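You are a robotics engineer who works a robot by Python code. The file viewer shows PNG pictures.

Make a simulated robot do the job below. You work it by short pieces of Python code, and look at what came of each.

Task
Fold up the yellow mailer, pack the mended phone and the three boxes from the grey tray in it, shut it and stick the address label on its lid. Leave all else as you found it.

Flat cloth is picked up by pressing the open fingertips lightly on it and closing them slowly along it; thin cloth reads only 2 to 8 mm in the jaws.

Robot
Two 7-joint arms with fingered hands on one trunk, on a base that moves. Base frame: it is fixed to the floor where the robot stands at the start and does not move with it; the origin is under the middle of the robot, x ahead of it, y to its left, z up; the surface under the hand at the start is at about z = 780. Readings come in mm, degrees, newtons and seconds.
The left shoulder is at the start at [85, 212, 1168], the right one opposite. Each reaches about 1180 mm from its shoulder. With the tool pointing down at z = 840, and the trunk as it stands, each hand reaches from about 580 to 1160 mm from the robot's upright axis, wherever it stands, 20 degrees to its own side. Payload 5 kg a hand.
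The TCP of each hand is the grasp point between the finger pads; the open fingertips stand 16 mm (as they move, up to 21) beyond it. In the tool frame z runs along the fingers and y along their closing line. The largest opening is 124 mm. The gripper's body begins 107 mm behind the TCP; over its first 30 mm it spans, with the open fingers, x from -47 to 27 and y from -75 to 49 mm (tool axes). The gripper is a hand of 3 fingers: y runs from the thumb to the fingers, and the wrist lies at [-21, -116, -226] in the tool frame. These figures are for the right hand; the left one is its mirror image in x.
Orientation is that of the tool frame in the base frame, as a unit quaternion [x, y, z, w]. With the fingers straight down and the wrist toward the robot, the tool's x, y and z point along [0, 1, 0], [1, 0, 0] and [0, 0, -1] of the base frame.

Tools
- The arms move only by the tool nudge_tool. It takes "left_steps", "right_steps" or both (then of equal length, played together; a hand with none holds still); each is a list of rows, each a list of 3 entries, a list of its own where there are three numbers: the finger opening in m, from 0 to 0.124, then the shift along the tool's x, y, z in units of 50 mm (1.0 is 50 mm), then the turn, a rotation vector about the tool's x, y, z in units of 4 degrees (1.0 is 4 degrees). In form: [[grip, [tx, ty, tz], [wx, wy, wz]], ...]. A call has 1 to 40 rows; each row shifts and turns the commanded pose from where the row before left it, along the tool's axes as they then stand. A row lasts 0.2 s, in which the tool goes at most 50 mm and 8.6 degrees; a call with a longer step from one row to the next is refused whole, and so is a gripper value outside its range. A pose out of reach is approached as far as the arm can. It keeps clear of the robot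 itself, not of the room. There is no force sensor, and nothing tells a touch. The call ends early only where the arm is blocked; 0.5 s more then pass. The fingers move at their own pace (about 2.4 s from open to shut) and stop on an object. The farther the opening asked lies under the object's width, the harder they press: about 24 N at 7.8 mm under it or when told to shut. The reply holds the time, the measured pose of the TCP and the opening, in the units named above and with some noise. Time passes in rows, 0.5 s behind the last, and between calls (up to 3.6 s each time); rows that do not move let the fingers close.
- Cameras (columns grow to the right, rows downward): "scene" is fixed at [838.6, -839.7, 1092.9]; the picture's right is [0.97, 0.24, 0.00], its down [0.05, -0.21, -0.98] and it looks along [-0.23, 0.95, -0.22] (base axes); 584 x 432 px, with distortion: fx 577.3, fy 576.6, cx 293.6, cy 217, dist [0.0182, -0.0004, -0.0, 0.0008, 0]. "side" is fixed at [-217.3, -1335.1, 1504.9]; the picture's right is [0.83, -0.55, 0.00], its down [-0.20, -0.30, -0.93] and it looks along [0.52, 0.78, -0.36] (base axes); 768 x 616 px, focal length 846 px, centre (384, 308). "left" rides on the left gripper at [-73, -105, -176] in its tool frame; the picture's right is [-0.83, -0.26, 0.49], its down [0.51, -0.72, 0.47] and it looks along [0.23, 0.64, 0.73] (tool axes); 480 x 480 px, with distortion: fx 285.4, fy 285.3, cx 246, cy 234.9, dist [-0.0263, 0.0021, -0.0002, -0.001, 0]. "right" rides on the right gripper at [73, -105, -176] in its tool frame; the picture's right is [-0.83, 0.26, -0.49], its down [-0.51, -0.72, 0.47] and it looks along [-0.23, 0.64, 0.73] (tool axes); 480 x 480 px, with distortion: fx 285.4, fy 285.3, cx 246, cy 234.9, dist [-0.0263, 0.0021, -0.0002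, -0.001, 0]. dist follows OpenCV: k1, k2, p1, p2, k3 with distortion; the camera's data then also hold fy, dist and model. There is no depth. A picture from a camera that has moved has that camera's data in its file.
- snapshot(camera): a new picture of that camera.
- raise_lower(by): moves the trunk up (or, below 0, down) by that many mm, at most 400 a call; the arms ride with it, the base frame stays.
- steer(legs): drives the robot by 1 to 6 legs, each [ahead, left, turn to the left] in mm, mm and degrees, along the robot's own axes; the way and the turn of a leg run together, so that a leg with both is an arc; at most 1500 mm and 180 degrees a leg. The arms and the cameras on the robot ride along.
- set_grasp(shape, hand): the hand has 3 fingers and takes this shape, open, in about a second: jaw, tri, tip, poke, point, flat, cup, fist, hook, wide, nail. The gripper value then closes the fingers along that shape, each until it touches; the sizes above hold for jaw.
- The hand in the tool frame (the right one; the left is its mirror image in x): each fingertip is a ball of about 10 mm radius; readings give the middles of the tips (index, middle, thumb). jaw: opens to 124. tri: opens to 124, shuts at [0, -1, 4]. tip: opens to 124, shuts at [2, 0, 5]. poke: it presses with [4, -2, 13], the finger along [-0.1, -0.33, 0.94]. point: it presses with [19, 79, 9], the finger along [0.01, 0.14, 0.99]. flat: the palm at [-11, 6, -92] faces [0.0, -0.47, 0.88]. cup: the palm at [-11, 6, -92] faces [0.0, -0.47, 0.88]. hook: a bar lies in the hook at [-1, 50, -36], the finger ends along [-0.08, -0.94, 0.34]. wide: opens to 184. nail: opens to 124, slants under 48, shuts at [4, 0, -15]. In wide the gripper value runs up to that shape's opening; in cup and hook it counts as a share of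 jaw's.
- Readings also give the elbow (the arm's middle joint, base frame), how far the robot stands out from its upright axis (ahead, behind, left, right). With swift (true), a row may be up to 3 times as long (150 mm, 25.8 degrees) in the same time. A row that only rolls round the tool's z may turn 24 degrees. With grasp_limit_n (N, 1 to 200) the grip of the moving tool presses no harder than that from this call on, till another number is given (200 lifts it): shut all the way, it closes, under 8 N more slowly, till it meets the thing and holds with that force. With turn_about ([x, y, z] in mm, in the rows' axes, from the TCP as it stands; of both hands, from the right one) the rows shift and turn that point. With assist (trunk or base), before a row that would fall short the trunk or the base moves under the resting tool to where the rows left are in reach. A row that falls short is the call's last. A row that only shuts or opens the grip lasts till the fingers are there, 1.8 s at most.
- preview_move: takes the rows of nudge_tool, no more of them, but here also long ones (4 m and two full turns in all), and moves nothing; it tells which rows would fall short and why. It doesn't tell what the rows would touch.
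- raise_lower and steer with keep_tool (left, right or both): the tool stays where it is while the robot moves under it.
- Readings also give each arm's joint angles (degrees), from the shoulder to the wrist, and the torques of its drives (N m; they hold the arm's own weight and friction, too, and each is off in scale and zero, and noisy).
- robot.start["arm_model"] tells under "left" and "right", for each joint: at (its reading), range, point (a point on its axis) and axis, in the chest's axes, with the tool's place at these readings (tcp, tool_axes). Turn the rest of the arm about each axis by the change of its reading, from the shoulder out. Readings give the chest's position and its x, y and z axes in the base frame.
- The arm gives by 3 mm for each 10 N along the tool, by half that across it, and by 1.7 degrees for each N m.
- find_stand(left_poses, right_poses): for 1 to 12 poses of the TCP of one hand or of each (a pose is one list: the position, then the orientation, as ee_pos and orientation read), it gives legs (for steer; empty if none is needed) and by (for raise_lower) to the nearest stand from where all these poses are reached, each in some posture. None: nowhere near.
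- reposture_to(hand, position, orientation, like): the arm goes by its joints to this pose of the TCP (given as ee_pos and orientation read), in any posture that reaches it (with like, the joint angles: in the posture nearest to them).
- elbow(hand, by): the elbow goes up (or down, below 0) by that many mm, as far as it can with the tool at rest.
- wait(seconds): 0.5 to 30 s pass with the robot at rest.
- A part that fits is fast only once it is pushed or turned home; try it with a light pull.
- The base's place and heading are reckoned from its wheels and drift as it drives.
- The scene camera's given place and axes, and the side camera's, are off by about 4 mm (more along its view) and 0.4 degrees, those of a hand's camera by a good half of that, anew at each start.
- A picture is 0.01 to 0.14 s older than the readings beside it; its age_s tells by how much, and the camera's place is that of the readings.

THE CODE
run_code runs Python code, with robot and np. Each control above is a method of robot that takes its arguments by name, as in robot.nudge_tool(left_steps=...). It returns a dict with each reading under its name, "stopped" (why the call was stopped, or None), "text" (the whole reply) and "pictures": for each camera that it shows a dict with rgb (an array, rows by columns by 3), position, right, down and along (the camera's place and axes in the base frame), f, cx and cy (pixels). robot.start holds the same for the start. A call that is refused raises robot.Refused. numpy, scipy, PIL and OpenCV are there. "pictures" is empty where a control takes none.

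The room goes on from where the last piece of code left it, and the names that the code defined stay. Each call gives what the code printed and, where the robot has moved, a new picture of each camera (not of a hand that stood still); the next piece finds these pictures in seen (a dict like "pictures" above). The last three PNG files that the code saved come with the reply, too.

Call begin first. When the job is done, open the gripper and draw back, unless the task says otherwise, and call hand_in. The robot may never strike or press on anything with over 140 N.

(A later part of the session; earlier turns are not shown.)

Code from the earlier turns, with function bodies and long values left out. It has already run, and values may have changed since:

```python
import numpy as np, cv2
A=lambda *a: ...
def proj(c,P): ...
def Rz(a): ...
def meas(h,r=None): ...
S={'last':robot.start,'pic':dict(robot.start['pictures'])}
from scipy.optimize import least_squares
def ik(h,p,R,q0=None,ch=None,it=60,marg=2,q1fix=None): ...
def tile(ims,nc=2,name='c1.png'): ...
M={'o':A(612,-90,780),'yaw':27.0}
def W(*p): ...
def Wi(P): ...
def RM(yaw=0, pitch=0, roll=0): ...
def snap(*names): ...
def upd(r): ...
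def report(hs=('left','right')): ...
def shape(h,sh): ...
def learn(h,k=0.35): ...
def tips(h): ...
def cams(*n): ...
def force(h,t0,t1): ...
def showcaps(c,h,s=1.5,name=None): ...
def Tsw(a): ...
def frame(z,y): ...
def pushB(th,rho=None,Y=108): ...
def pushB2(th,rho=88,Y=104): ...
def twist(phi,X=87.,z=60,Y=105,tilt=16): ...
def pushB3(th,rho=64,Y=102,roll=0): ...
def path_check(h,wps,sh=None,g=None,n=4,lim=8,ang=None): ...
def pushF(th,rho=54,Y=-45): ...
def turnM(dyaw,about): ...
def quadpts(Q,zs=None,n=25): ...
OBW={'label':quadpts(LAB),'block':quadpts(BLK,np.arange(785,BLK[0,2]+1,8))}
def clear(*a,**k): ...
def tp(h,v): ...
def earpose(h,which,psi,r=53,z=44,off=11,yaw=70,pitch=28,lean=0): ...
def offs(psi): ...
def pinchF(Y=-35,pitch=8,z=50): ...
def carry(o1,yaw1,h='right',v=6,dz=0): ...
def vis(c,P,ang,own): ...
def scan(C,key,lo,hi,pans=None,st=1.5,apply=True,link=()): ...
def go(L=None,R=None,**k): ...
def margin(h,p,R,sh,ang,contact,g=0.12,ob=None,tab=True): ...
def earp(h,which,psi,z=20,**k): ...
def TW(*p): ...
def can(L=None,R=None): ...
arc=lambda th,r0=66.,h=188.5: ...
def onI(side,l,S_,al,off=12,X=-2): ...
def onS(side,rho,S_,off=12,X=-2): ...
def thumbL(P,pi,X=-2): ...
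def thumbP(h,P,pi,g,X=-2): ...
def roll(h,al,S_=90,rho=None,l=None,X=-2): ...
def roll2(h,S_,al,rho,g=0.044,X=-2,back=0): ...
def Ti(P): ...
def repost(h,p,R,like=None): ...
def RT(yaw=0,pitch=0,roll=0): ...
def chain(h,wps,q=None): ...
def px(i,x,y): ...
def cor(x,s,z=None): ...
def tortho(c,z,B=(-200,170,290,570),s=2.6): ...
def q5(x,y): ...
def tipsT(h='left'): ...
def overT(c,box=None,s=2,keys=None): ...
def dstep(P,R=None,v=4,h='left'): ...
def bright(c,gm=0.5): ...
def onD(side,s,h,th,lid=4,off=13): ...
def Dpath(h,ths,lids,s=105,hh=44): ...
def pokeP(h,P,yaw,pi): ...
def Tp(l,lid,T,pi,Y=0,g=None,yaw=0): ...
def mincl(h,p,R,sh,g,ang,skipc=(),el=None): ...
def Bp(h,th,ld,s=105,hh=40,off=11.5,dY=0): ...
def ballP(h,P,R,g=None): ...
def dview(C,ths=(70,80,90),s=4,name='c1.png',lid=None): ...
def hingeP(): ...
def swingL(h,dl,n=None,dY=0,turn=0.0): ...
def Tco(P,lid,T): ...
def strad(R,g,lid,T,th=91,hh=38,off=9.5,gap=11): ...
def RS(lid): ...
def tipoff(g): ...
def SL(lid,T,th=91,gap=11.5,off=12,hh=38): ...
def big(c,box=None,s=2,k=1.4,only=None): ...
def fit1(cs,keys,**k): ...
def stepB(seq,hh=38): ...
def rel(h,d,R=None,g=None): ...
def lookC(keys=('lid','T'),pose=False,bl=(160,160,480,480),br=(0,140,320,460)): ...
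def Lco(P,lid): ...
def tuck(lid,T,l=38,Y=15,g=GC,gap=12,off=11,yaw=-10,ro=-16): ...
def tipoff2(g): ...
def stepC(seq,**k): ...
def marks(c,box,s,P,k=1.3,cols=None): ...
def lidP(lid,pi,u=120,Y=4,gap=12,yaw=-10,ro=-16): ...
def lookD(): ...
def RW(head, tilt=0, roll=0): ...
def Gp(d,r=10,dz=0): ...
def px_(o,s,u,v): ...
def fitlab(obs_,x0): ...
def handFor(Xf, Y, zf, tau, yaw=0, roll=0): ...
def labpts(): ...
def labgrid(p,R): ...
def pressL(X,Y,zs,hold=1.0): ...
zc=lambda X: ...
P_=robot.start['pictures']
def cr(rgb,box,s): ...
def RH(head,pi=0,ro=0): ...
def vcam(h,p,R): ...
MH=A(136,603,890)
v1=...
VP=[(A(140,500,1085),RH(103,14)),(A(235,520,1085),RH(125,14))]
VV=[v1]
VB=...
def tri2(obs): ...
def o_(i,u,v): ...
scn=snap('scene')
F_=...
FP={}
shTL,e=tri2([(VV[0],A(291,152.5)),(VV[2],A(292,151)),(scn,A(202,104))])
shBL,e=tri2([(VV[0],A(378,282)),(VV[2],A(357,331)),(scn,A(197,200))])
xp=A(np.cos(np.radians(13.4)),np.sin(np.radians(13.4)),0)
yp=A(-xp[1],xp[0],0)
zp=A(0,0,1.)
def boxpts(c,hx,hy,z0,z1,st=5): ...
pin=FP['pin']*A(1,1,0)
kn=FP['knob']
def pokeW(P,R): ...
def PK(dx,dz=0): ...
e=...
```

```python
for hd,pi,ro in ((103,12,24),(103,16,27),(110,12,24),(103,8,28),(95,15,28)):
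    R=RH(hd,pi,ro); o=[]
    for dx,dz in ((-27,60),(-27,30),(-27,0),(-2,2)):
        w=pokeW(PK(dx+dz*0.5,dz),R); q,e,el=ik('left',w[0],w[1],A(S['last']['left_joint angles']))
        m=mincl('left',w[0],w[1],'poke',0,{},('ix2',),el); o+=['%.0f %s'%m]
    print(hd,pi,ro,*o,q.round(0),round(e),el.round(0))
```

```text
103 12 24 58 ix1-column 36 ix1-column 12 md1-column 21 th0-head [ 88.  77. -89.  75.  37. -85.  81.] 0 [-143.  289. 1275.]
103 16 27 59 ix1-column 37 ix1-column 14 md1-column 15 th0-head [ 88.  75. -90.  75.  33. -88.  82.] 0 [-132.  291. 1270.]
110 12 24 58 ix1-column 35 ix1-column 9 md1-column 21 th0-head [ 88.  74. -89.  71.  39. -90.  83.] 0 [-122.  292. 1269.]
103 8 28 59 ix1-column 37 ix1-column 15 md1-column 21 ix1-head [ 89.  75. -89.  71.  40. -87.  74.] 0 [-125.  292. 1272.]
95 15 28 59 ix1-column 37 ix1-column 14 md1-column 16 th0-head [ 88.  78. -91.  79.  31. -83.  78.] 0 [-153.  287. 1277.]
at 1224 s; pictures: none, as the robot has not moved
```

```python
RMi=RH(103,12,27)
wl=[(A(170,590,1080),RH(110,13,18)),pokeW(PK(3,75),RMi),pokeW(PK(-14,28),RMi)]
path_check('left',wl,lim=18); chain('left',wl,A(S['last']['left_joint angles']))
def lookM(name='c1.png'):
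    v=snap('left'); s_=snap('scene'); u=proj(v,kn)[0]; b=(int(u[0]-75),int(u[1]-70),int(u[0]+95),int(u[1]+100))
    tile([marks(v,b,4.7,[Wi(kn),Wi(FP['pin']),Wi(FP['eyeR']),Wi(FP['eyeL'])],1.4),marks(s_,(115,100,225,210),7.3,[Wi(kn),Wi(FP['pin']),Wi(FP['eyeR']),Wi(FP['eyeL'])],1.0)],2,name); return v,s_
if can(L=wl):
    go(L=wl,v=8,w=3,quiet=True); learn('left'); print(W(tips('left')[0]),S['last']['left_elbow'],S['last']['left_joint angles'])
    _=lookM()
```

```text
tcpT [-257.  793.  300.] q [  97.   77.  -83.   87.   38. -104.   84.] 0 elb [-139.  292. 1302.] wristT [-186.  638.  490.]
 tcpT [-307.  875.  238.] q [ 94.  77. -87.  77.  36. -92.  73.] 0 elb [-144.  290. 1291.] wristT [-221.  719.  420.]
 tcpT [-324.  875.  191.] q [ 90.  78. -89.  77.  36. -89.  77.] 0 elb [-150.  289. 1283.] wristT [-238.  719.  373.]
[ 87.6 657.8 967.4] [-148.2, 288.9, 1282.9] [87.9, 77.9, -86.3, 76.9, 35.4, -89.2, 76.9]
at 1231 s; pictures: scene, left, side, c1.png
```

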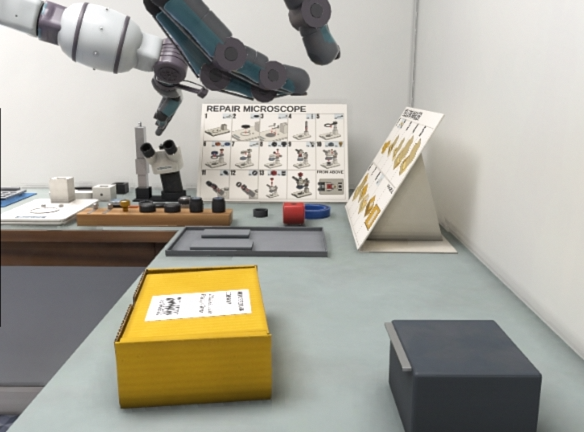

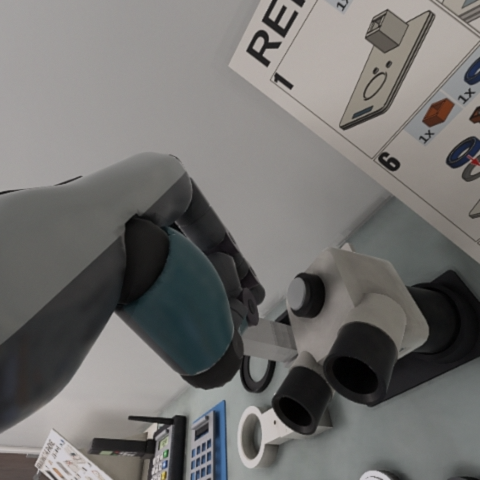

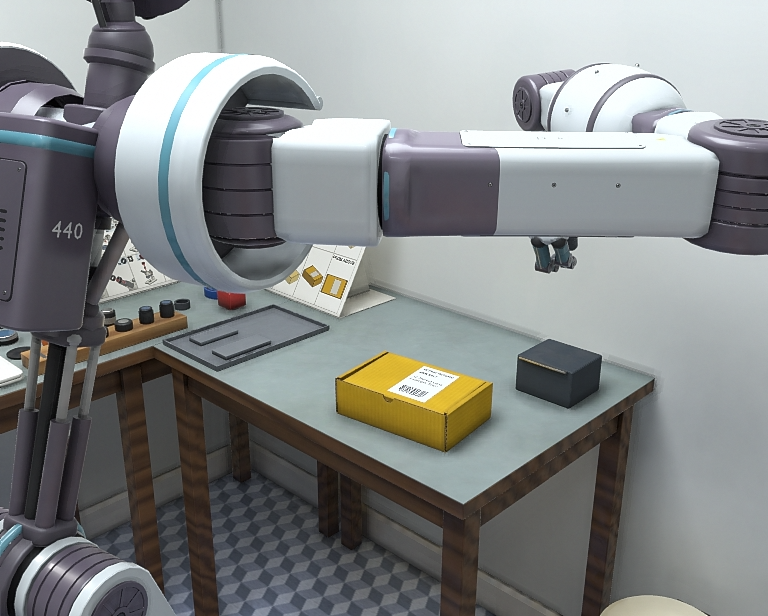

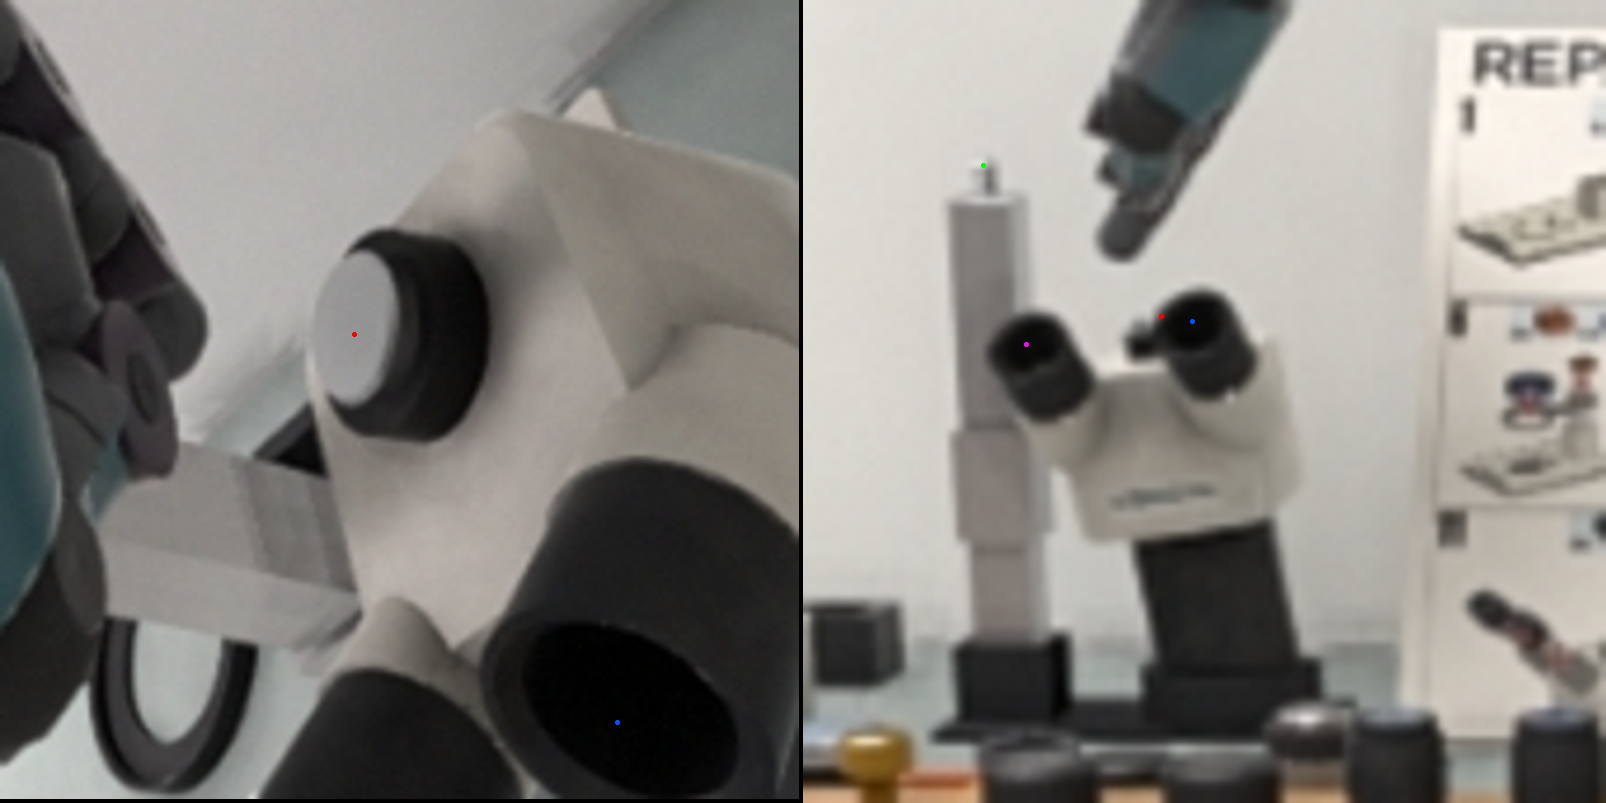

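```python
go(L=[pokeW(PK(-28,10),RMi),pokeW(PK(-29,-3),RMi)],v=4,quiet=True); learn('left')
print(W(tips('left')[0]),PK(-29,-3))
tM=A(S['last']['left_joint torques'])
def pushM(dxs):
    for dx in dxs:
        go(L=pokeW(PK(dx,-3+max(0,dx+23)*0.14),RMi),v=1.5,quiet=True); p,_=meas('left')
        print(dx,(Rz(M['yaw'])@force('left',tM,A(S['last']['left_joint torques']))).round(1),'err',(p-S['left'][0]).round(1),S['last']['left_fingertips'][0])
pushM((-25,-22,-19))
_=lookM()
```

```text
[ 73.5 655.1 935.3] [ 74.6 655.1 935.3]
-25 [0.7 1.1 0.7] err [-0.8 -0.6  2.3] [-4.8, 0.9, 4.5]
-22 [-0.6  2.2 -0.8] err [0.3 0.9 1.3] [-4.8, 0.9, 4.5]
-19 [-1.6  0.6  1. ] err [-0.  -1.3  1.4] [-4.8, 0.9, 4.5]
at 1236 s; pictures: scene, left, side, c1.png
```

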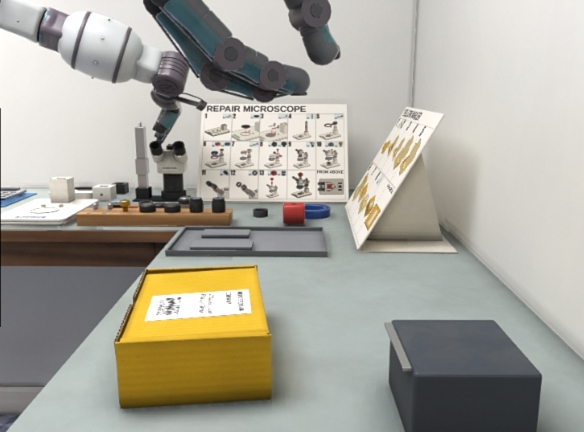

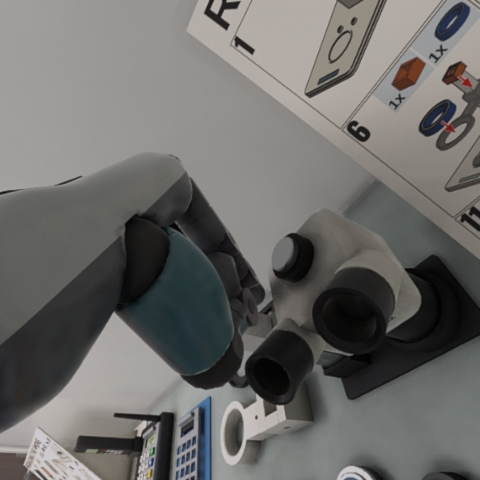

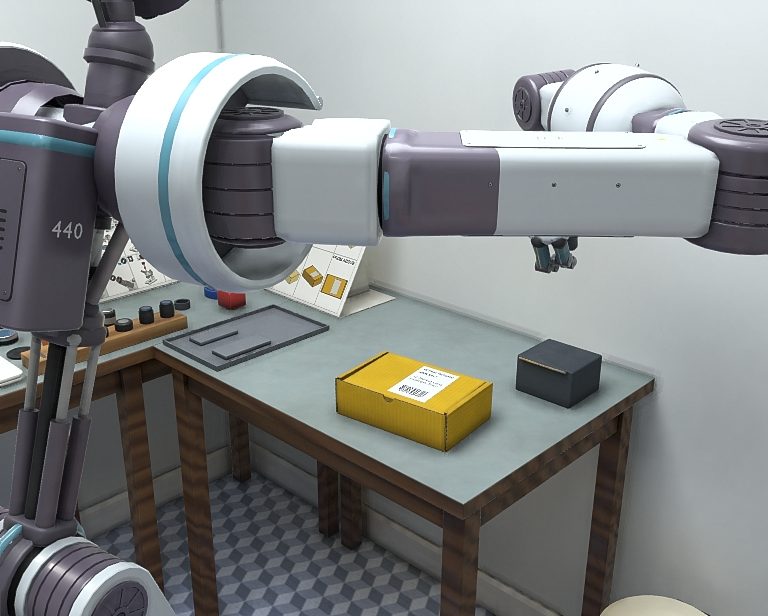

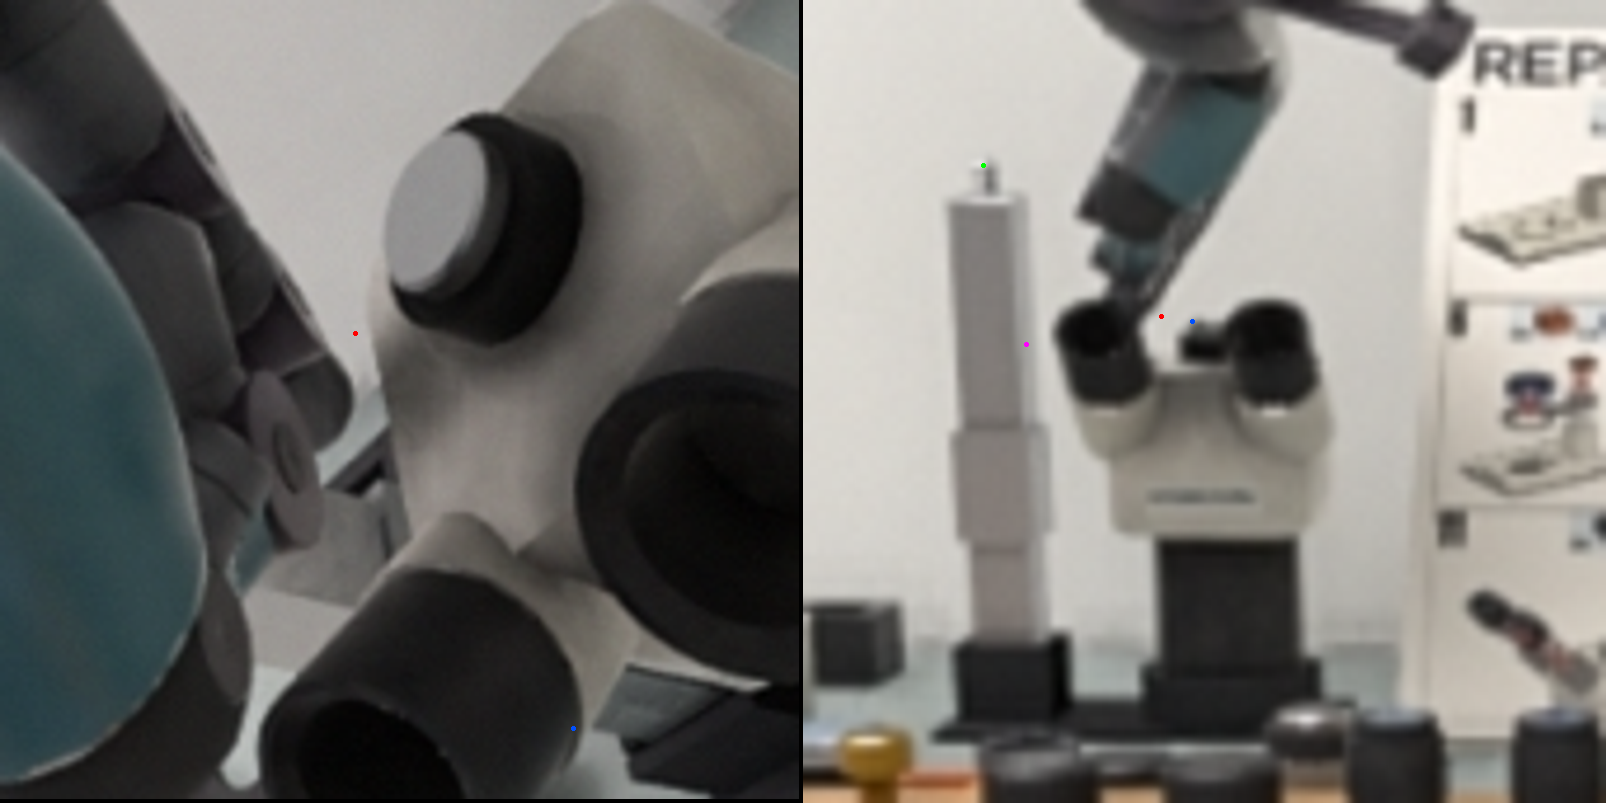

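```python
wl=[pokeW(PK(-17,15),RMi),pokeW(PK(-5,50),RMi),pokeW(PK(5,85),RMi),(A(170,580,1085),RH(108,14,15))]
if can(L=wl): go(L=wl,v=6,w=3,quiet=True)
wl=[(A(180,440,1105),RH(90,22)),(A(320,270,1110),RH(52,22)),(A(450,100,1110),RH(15,22,-3))]
chain('left',wl,A(S['last']['left_joint angles'])); path_check('left',wl,lim=40)
if can(L=wl): go(L=wl,v=18,w=4)
s_=snap('scene')
a_=np.asarray(P_['scene']['rgb']).astype(float); b_=np.asarray(s_['rgb']).astype(float)
tile([cr(a_,(115,115,215,225),6),cr(b_,(115,115,215,225),6),cr(a_,(0,165,350,262),1.72),cr(b_,(0,165,350,262),1.72)],2,'c1.png')
```

```text
tcpT [-279.  644.  325.] q [ 92.  95. -82. 126.  27. -89.  99.] 0 elb [-280.  242. 1332.] wristT [-341.  461.  491.]
 tcpT [-179.  448.  330.] q [ 92.  89. -82. 138.  25. -74.  86.] 0 elb [-236.  263. 1318.] wristT [-340.  342.  496.]
 tcpT [-88. 255. 330.] q [ 93.  76. -82. 136.  32. -51.  68.] 0 elb [-134.  290. 1293.] wristT [-281.  278.  495.]
left p [ -5.6 350.4 331.2] err [-2.  -0.7  1.2] rot [0.2 0.1 0.1] g 0.0 tips [[-4.0, 345.0, 328.0], [-29.0, 368.0, 382.0], [-29.0, 348.0, 376.0]] elb [-480.  739.  515.] q [ 95.  76. -84. 137.  32. -52.  68.]
at 1251 s; pictures: scene, left, side, c1.png
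```

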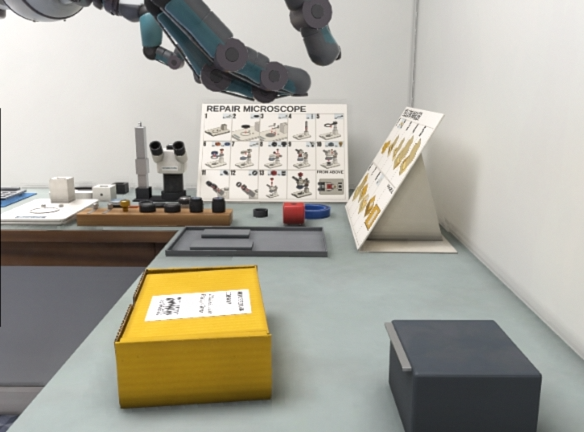

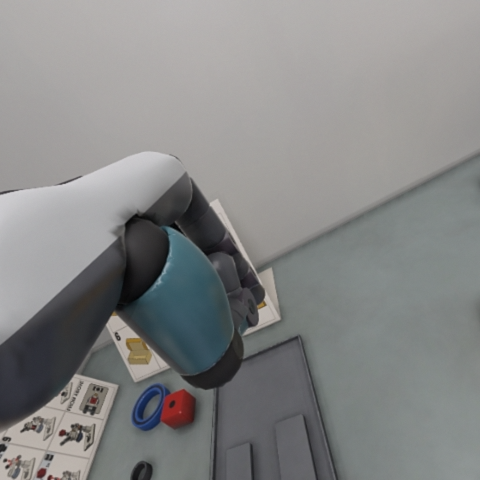

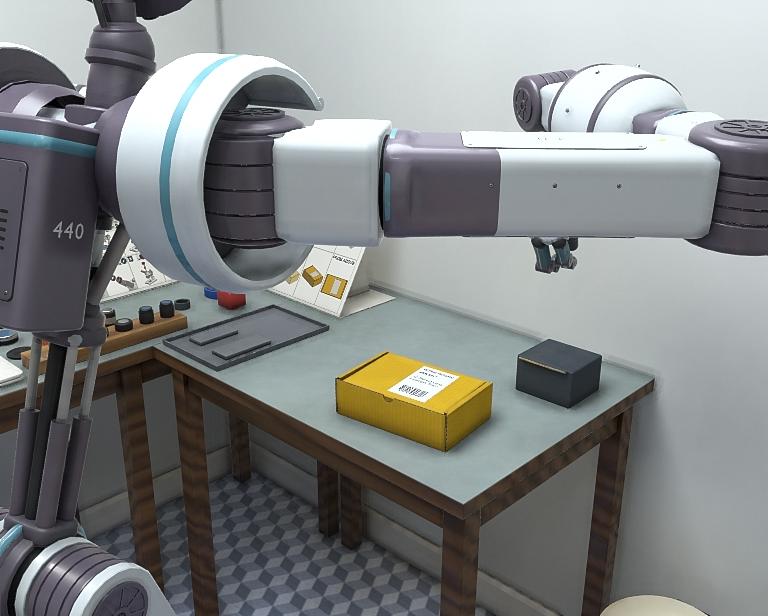

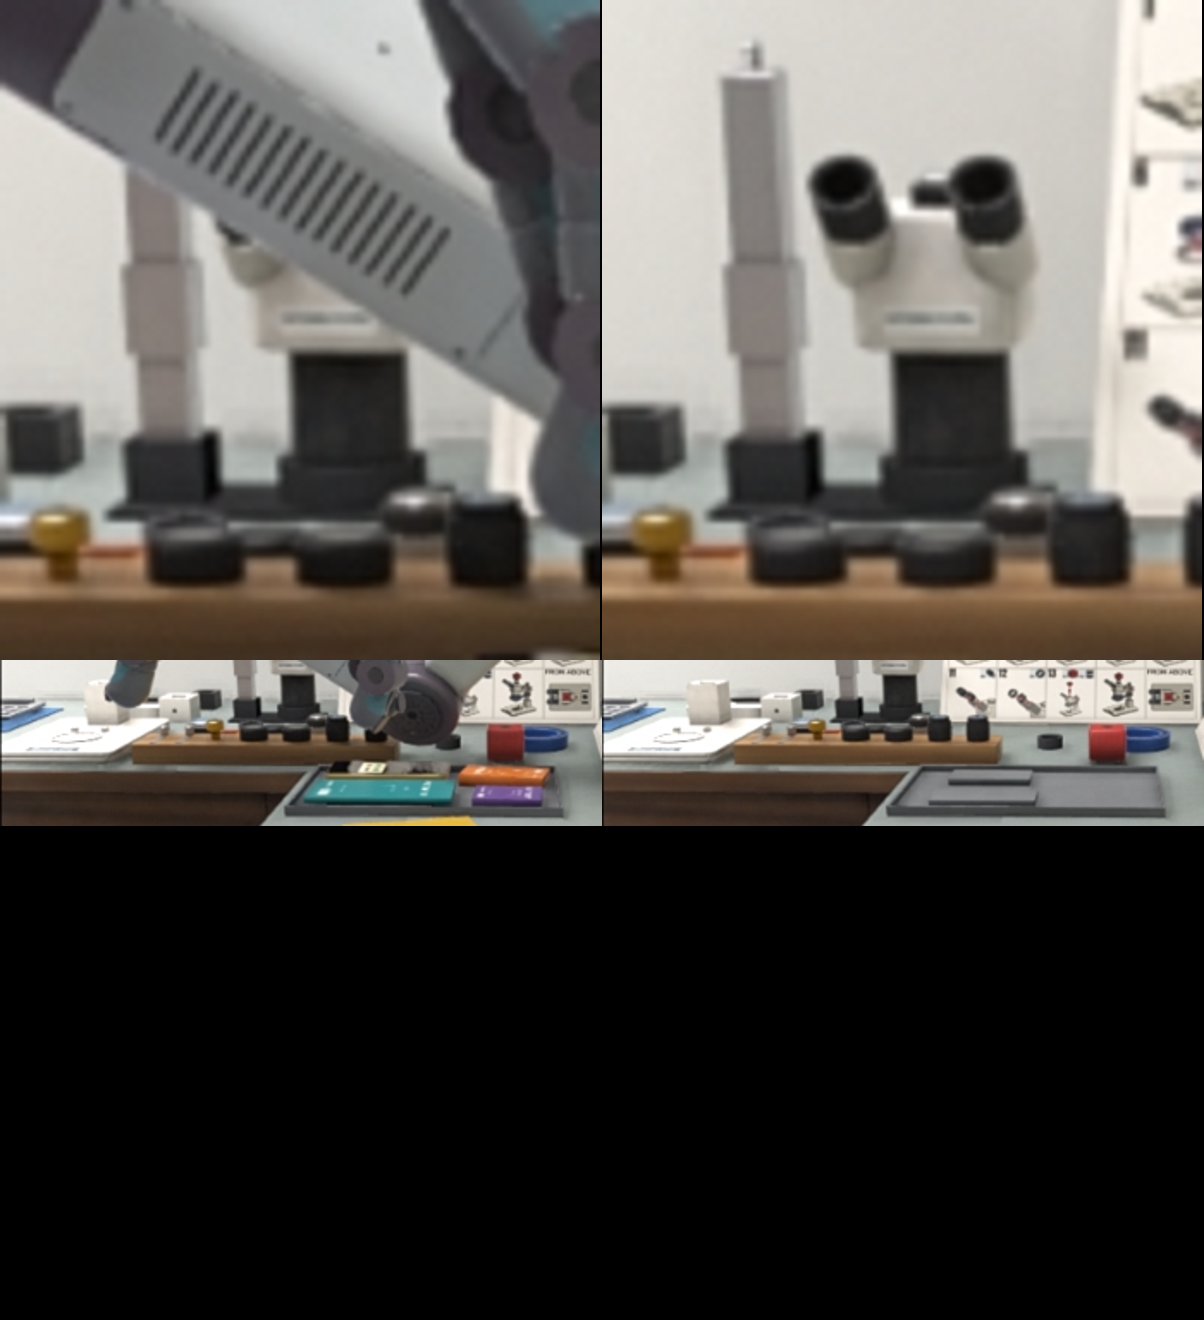

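```python
wl=[(W(-10,250,310),RM(-40,15,-3))]
if can(L=wl): go(L=wl,v=15,w=4,quiet=True)
shape('left','jaw'); upd(robot.wait(seconds=1.5))
go(R=(None,None,0.124),quiet=True,grasp_limit_n=200); upd(robot.wait(seconds=10))
report(); print(S['last']['left_fingertips'],S['last']['right_fingertips'])
C=cams(); sd=snap('side')
u=proj(C[1],W(0,0,50))[0]; b=(int(min(u[0]-100,280)),int(u[1]-100),int(min(u[0]+100,480)),int(u[1]+100))
tile([cr(np.clip(C[1]['rgb']*1.3,0,255),b,4),cr(C[0]['rgb'],(100,240,300,420),4),cr(sd['rgb'],(315,320,515,470),4)],2,'c1.png')
```

```text
left p [-11.9 249.  310. ] err [-1.9 -1.   0. ] rot [ 0.1 -0.2 -0.1] g 117.1 tips [[35.0, 197.0, 325.0], [53.0, 216.0, 323.0], [-64.0, 294.0, 290.0]] elb [-410.  717.  520.] q [102.  67. -90. 128.  70. -36.  22.]
right p [  91.1 -229.5  329.8] err [ 1.1  0.5 -0.2] rot [0.1 0.  0. ] g 116.0 tips [[45.0, -241.0, 277.0], [43.0, -218.0, 276.0], [144.0, -225.0, 380.0]] elb [-267. -556.  549.] q [ 107.   68.  -86.  117.   85.  -88. -130.]
[[-9.3, 70.8, 3.8], [16.2, 71.9, 4.7], [0.4, -71.9, 1.3]] [[7.6, 70.7, 3.6], [-16.1, 71.4, 5.0], [0.2, -73.5, 2.0]]
at 1275 s; pictures: scene, right, left, side, c1.png
```

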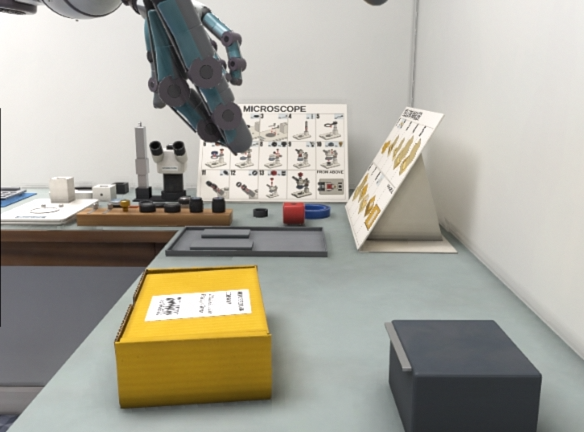

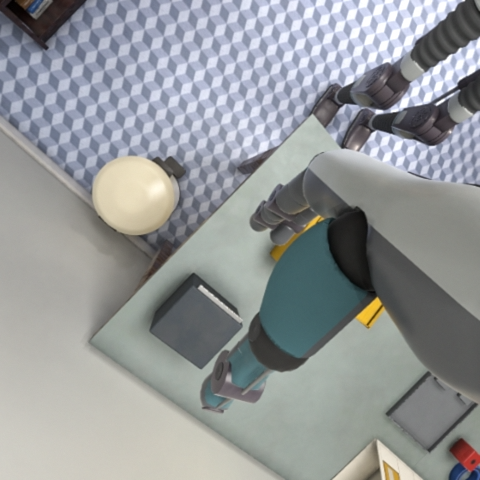

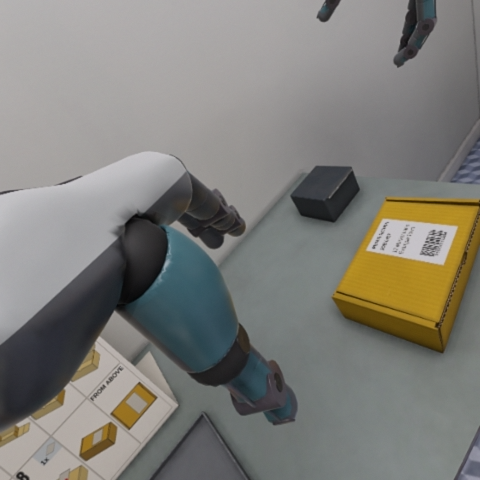

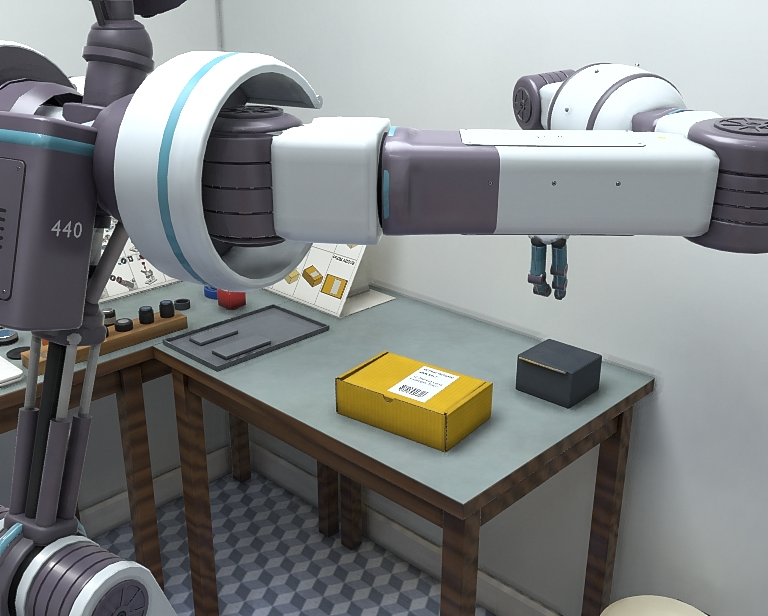

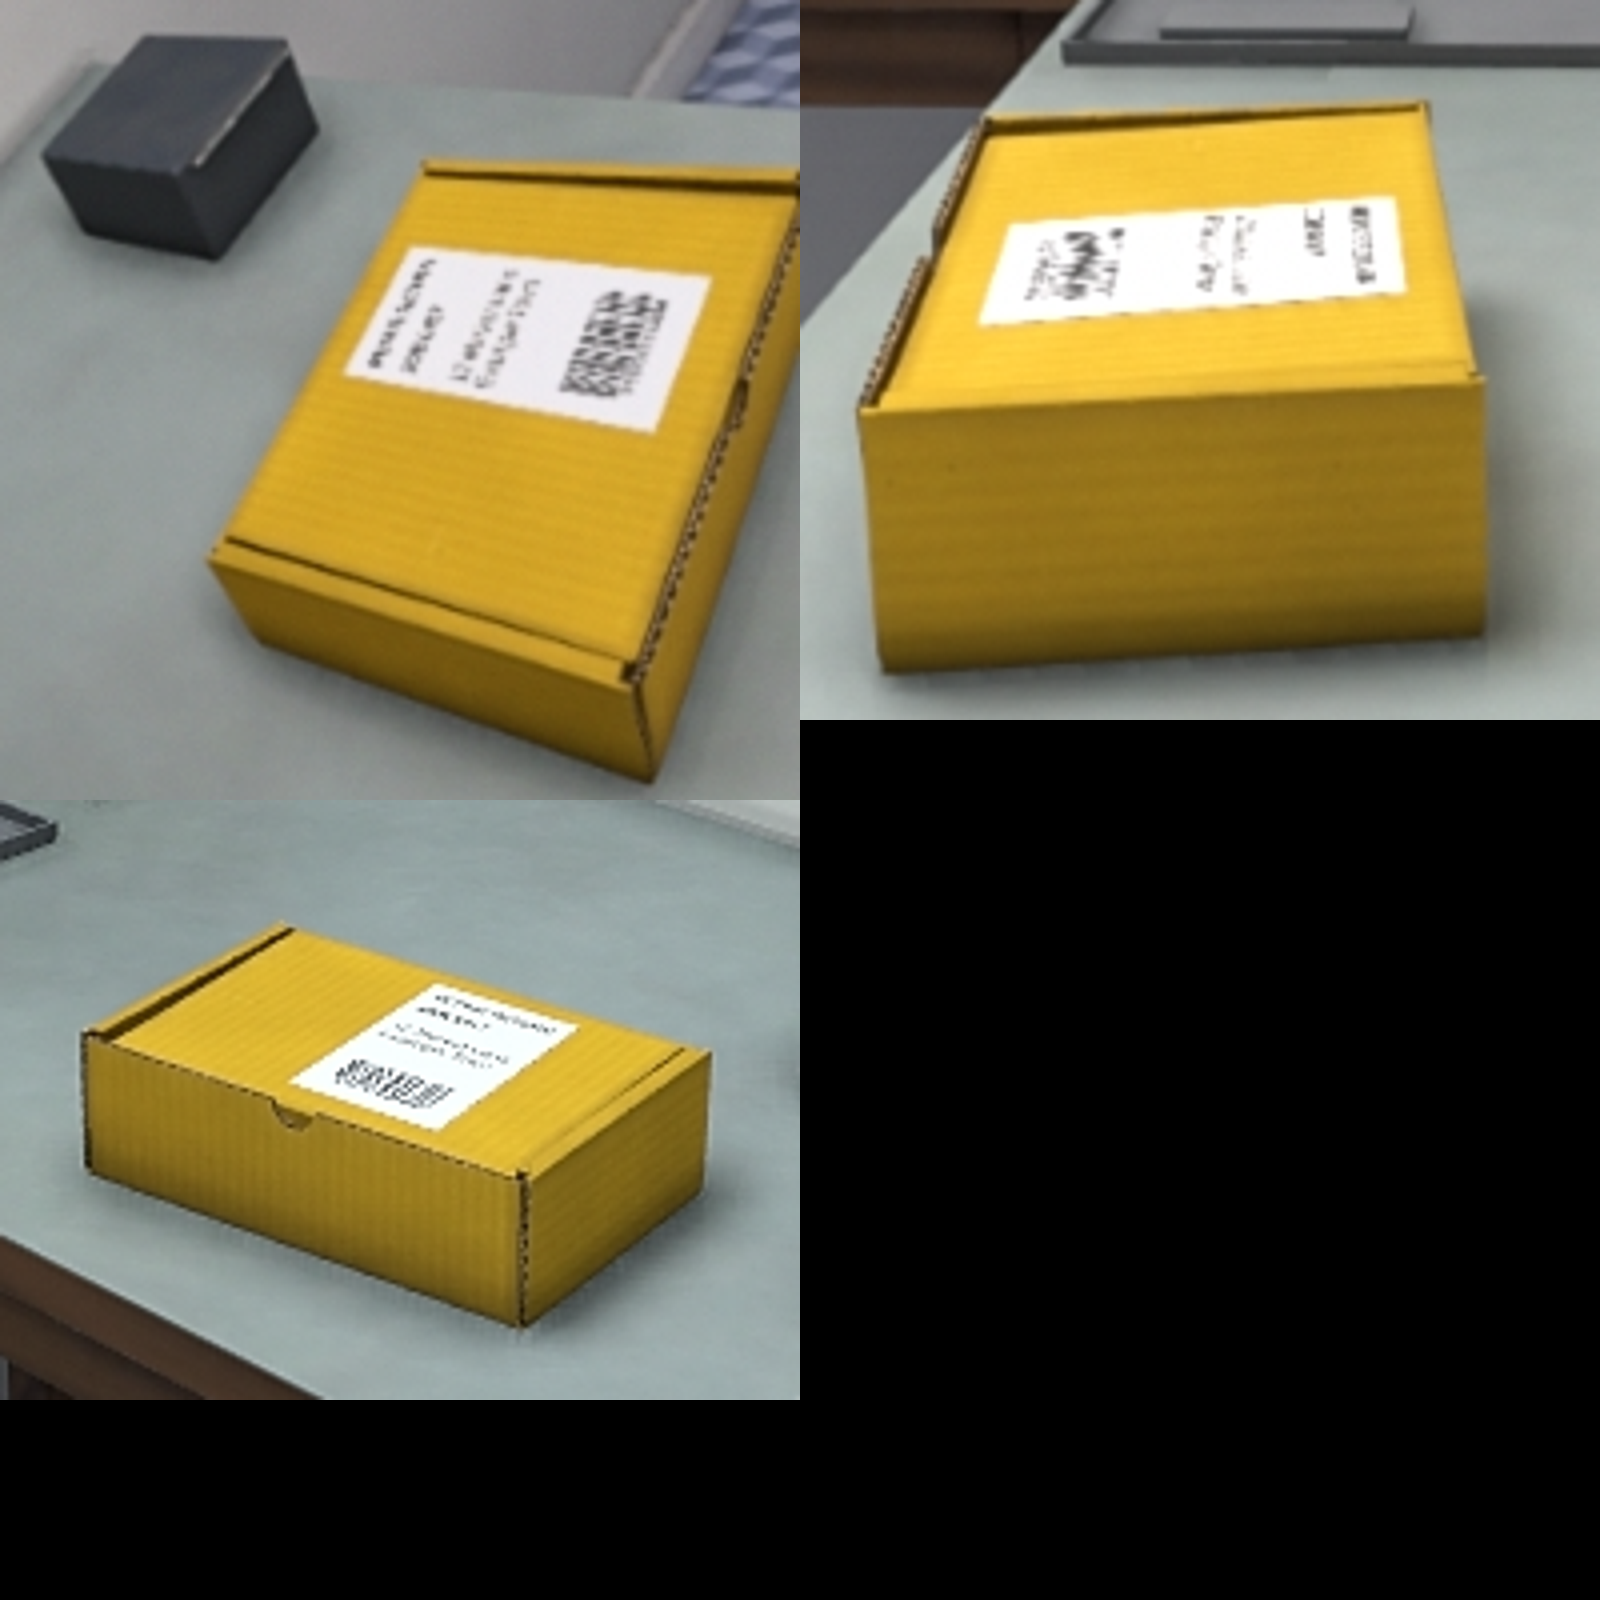

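Request:
hand_in()

```text
Handed in.
```

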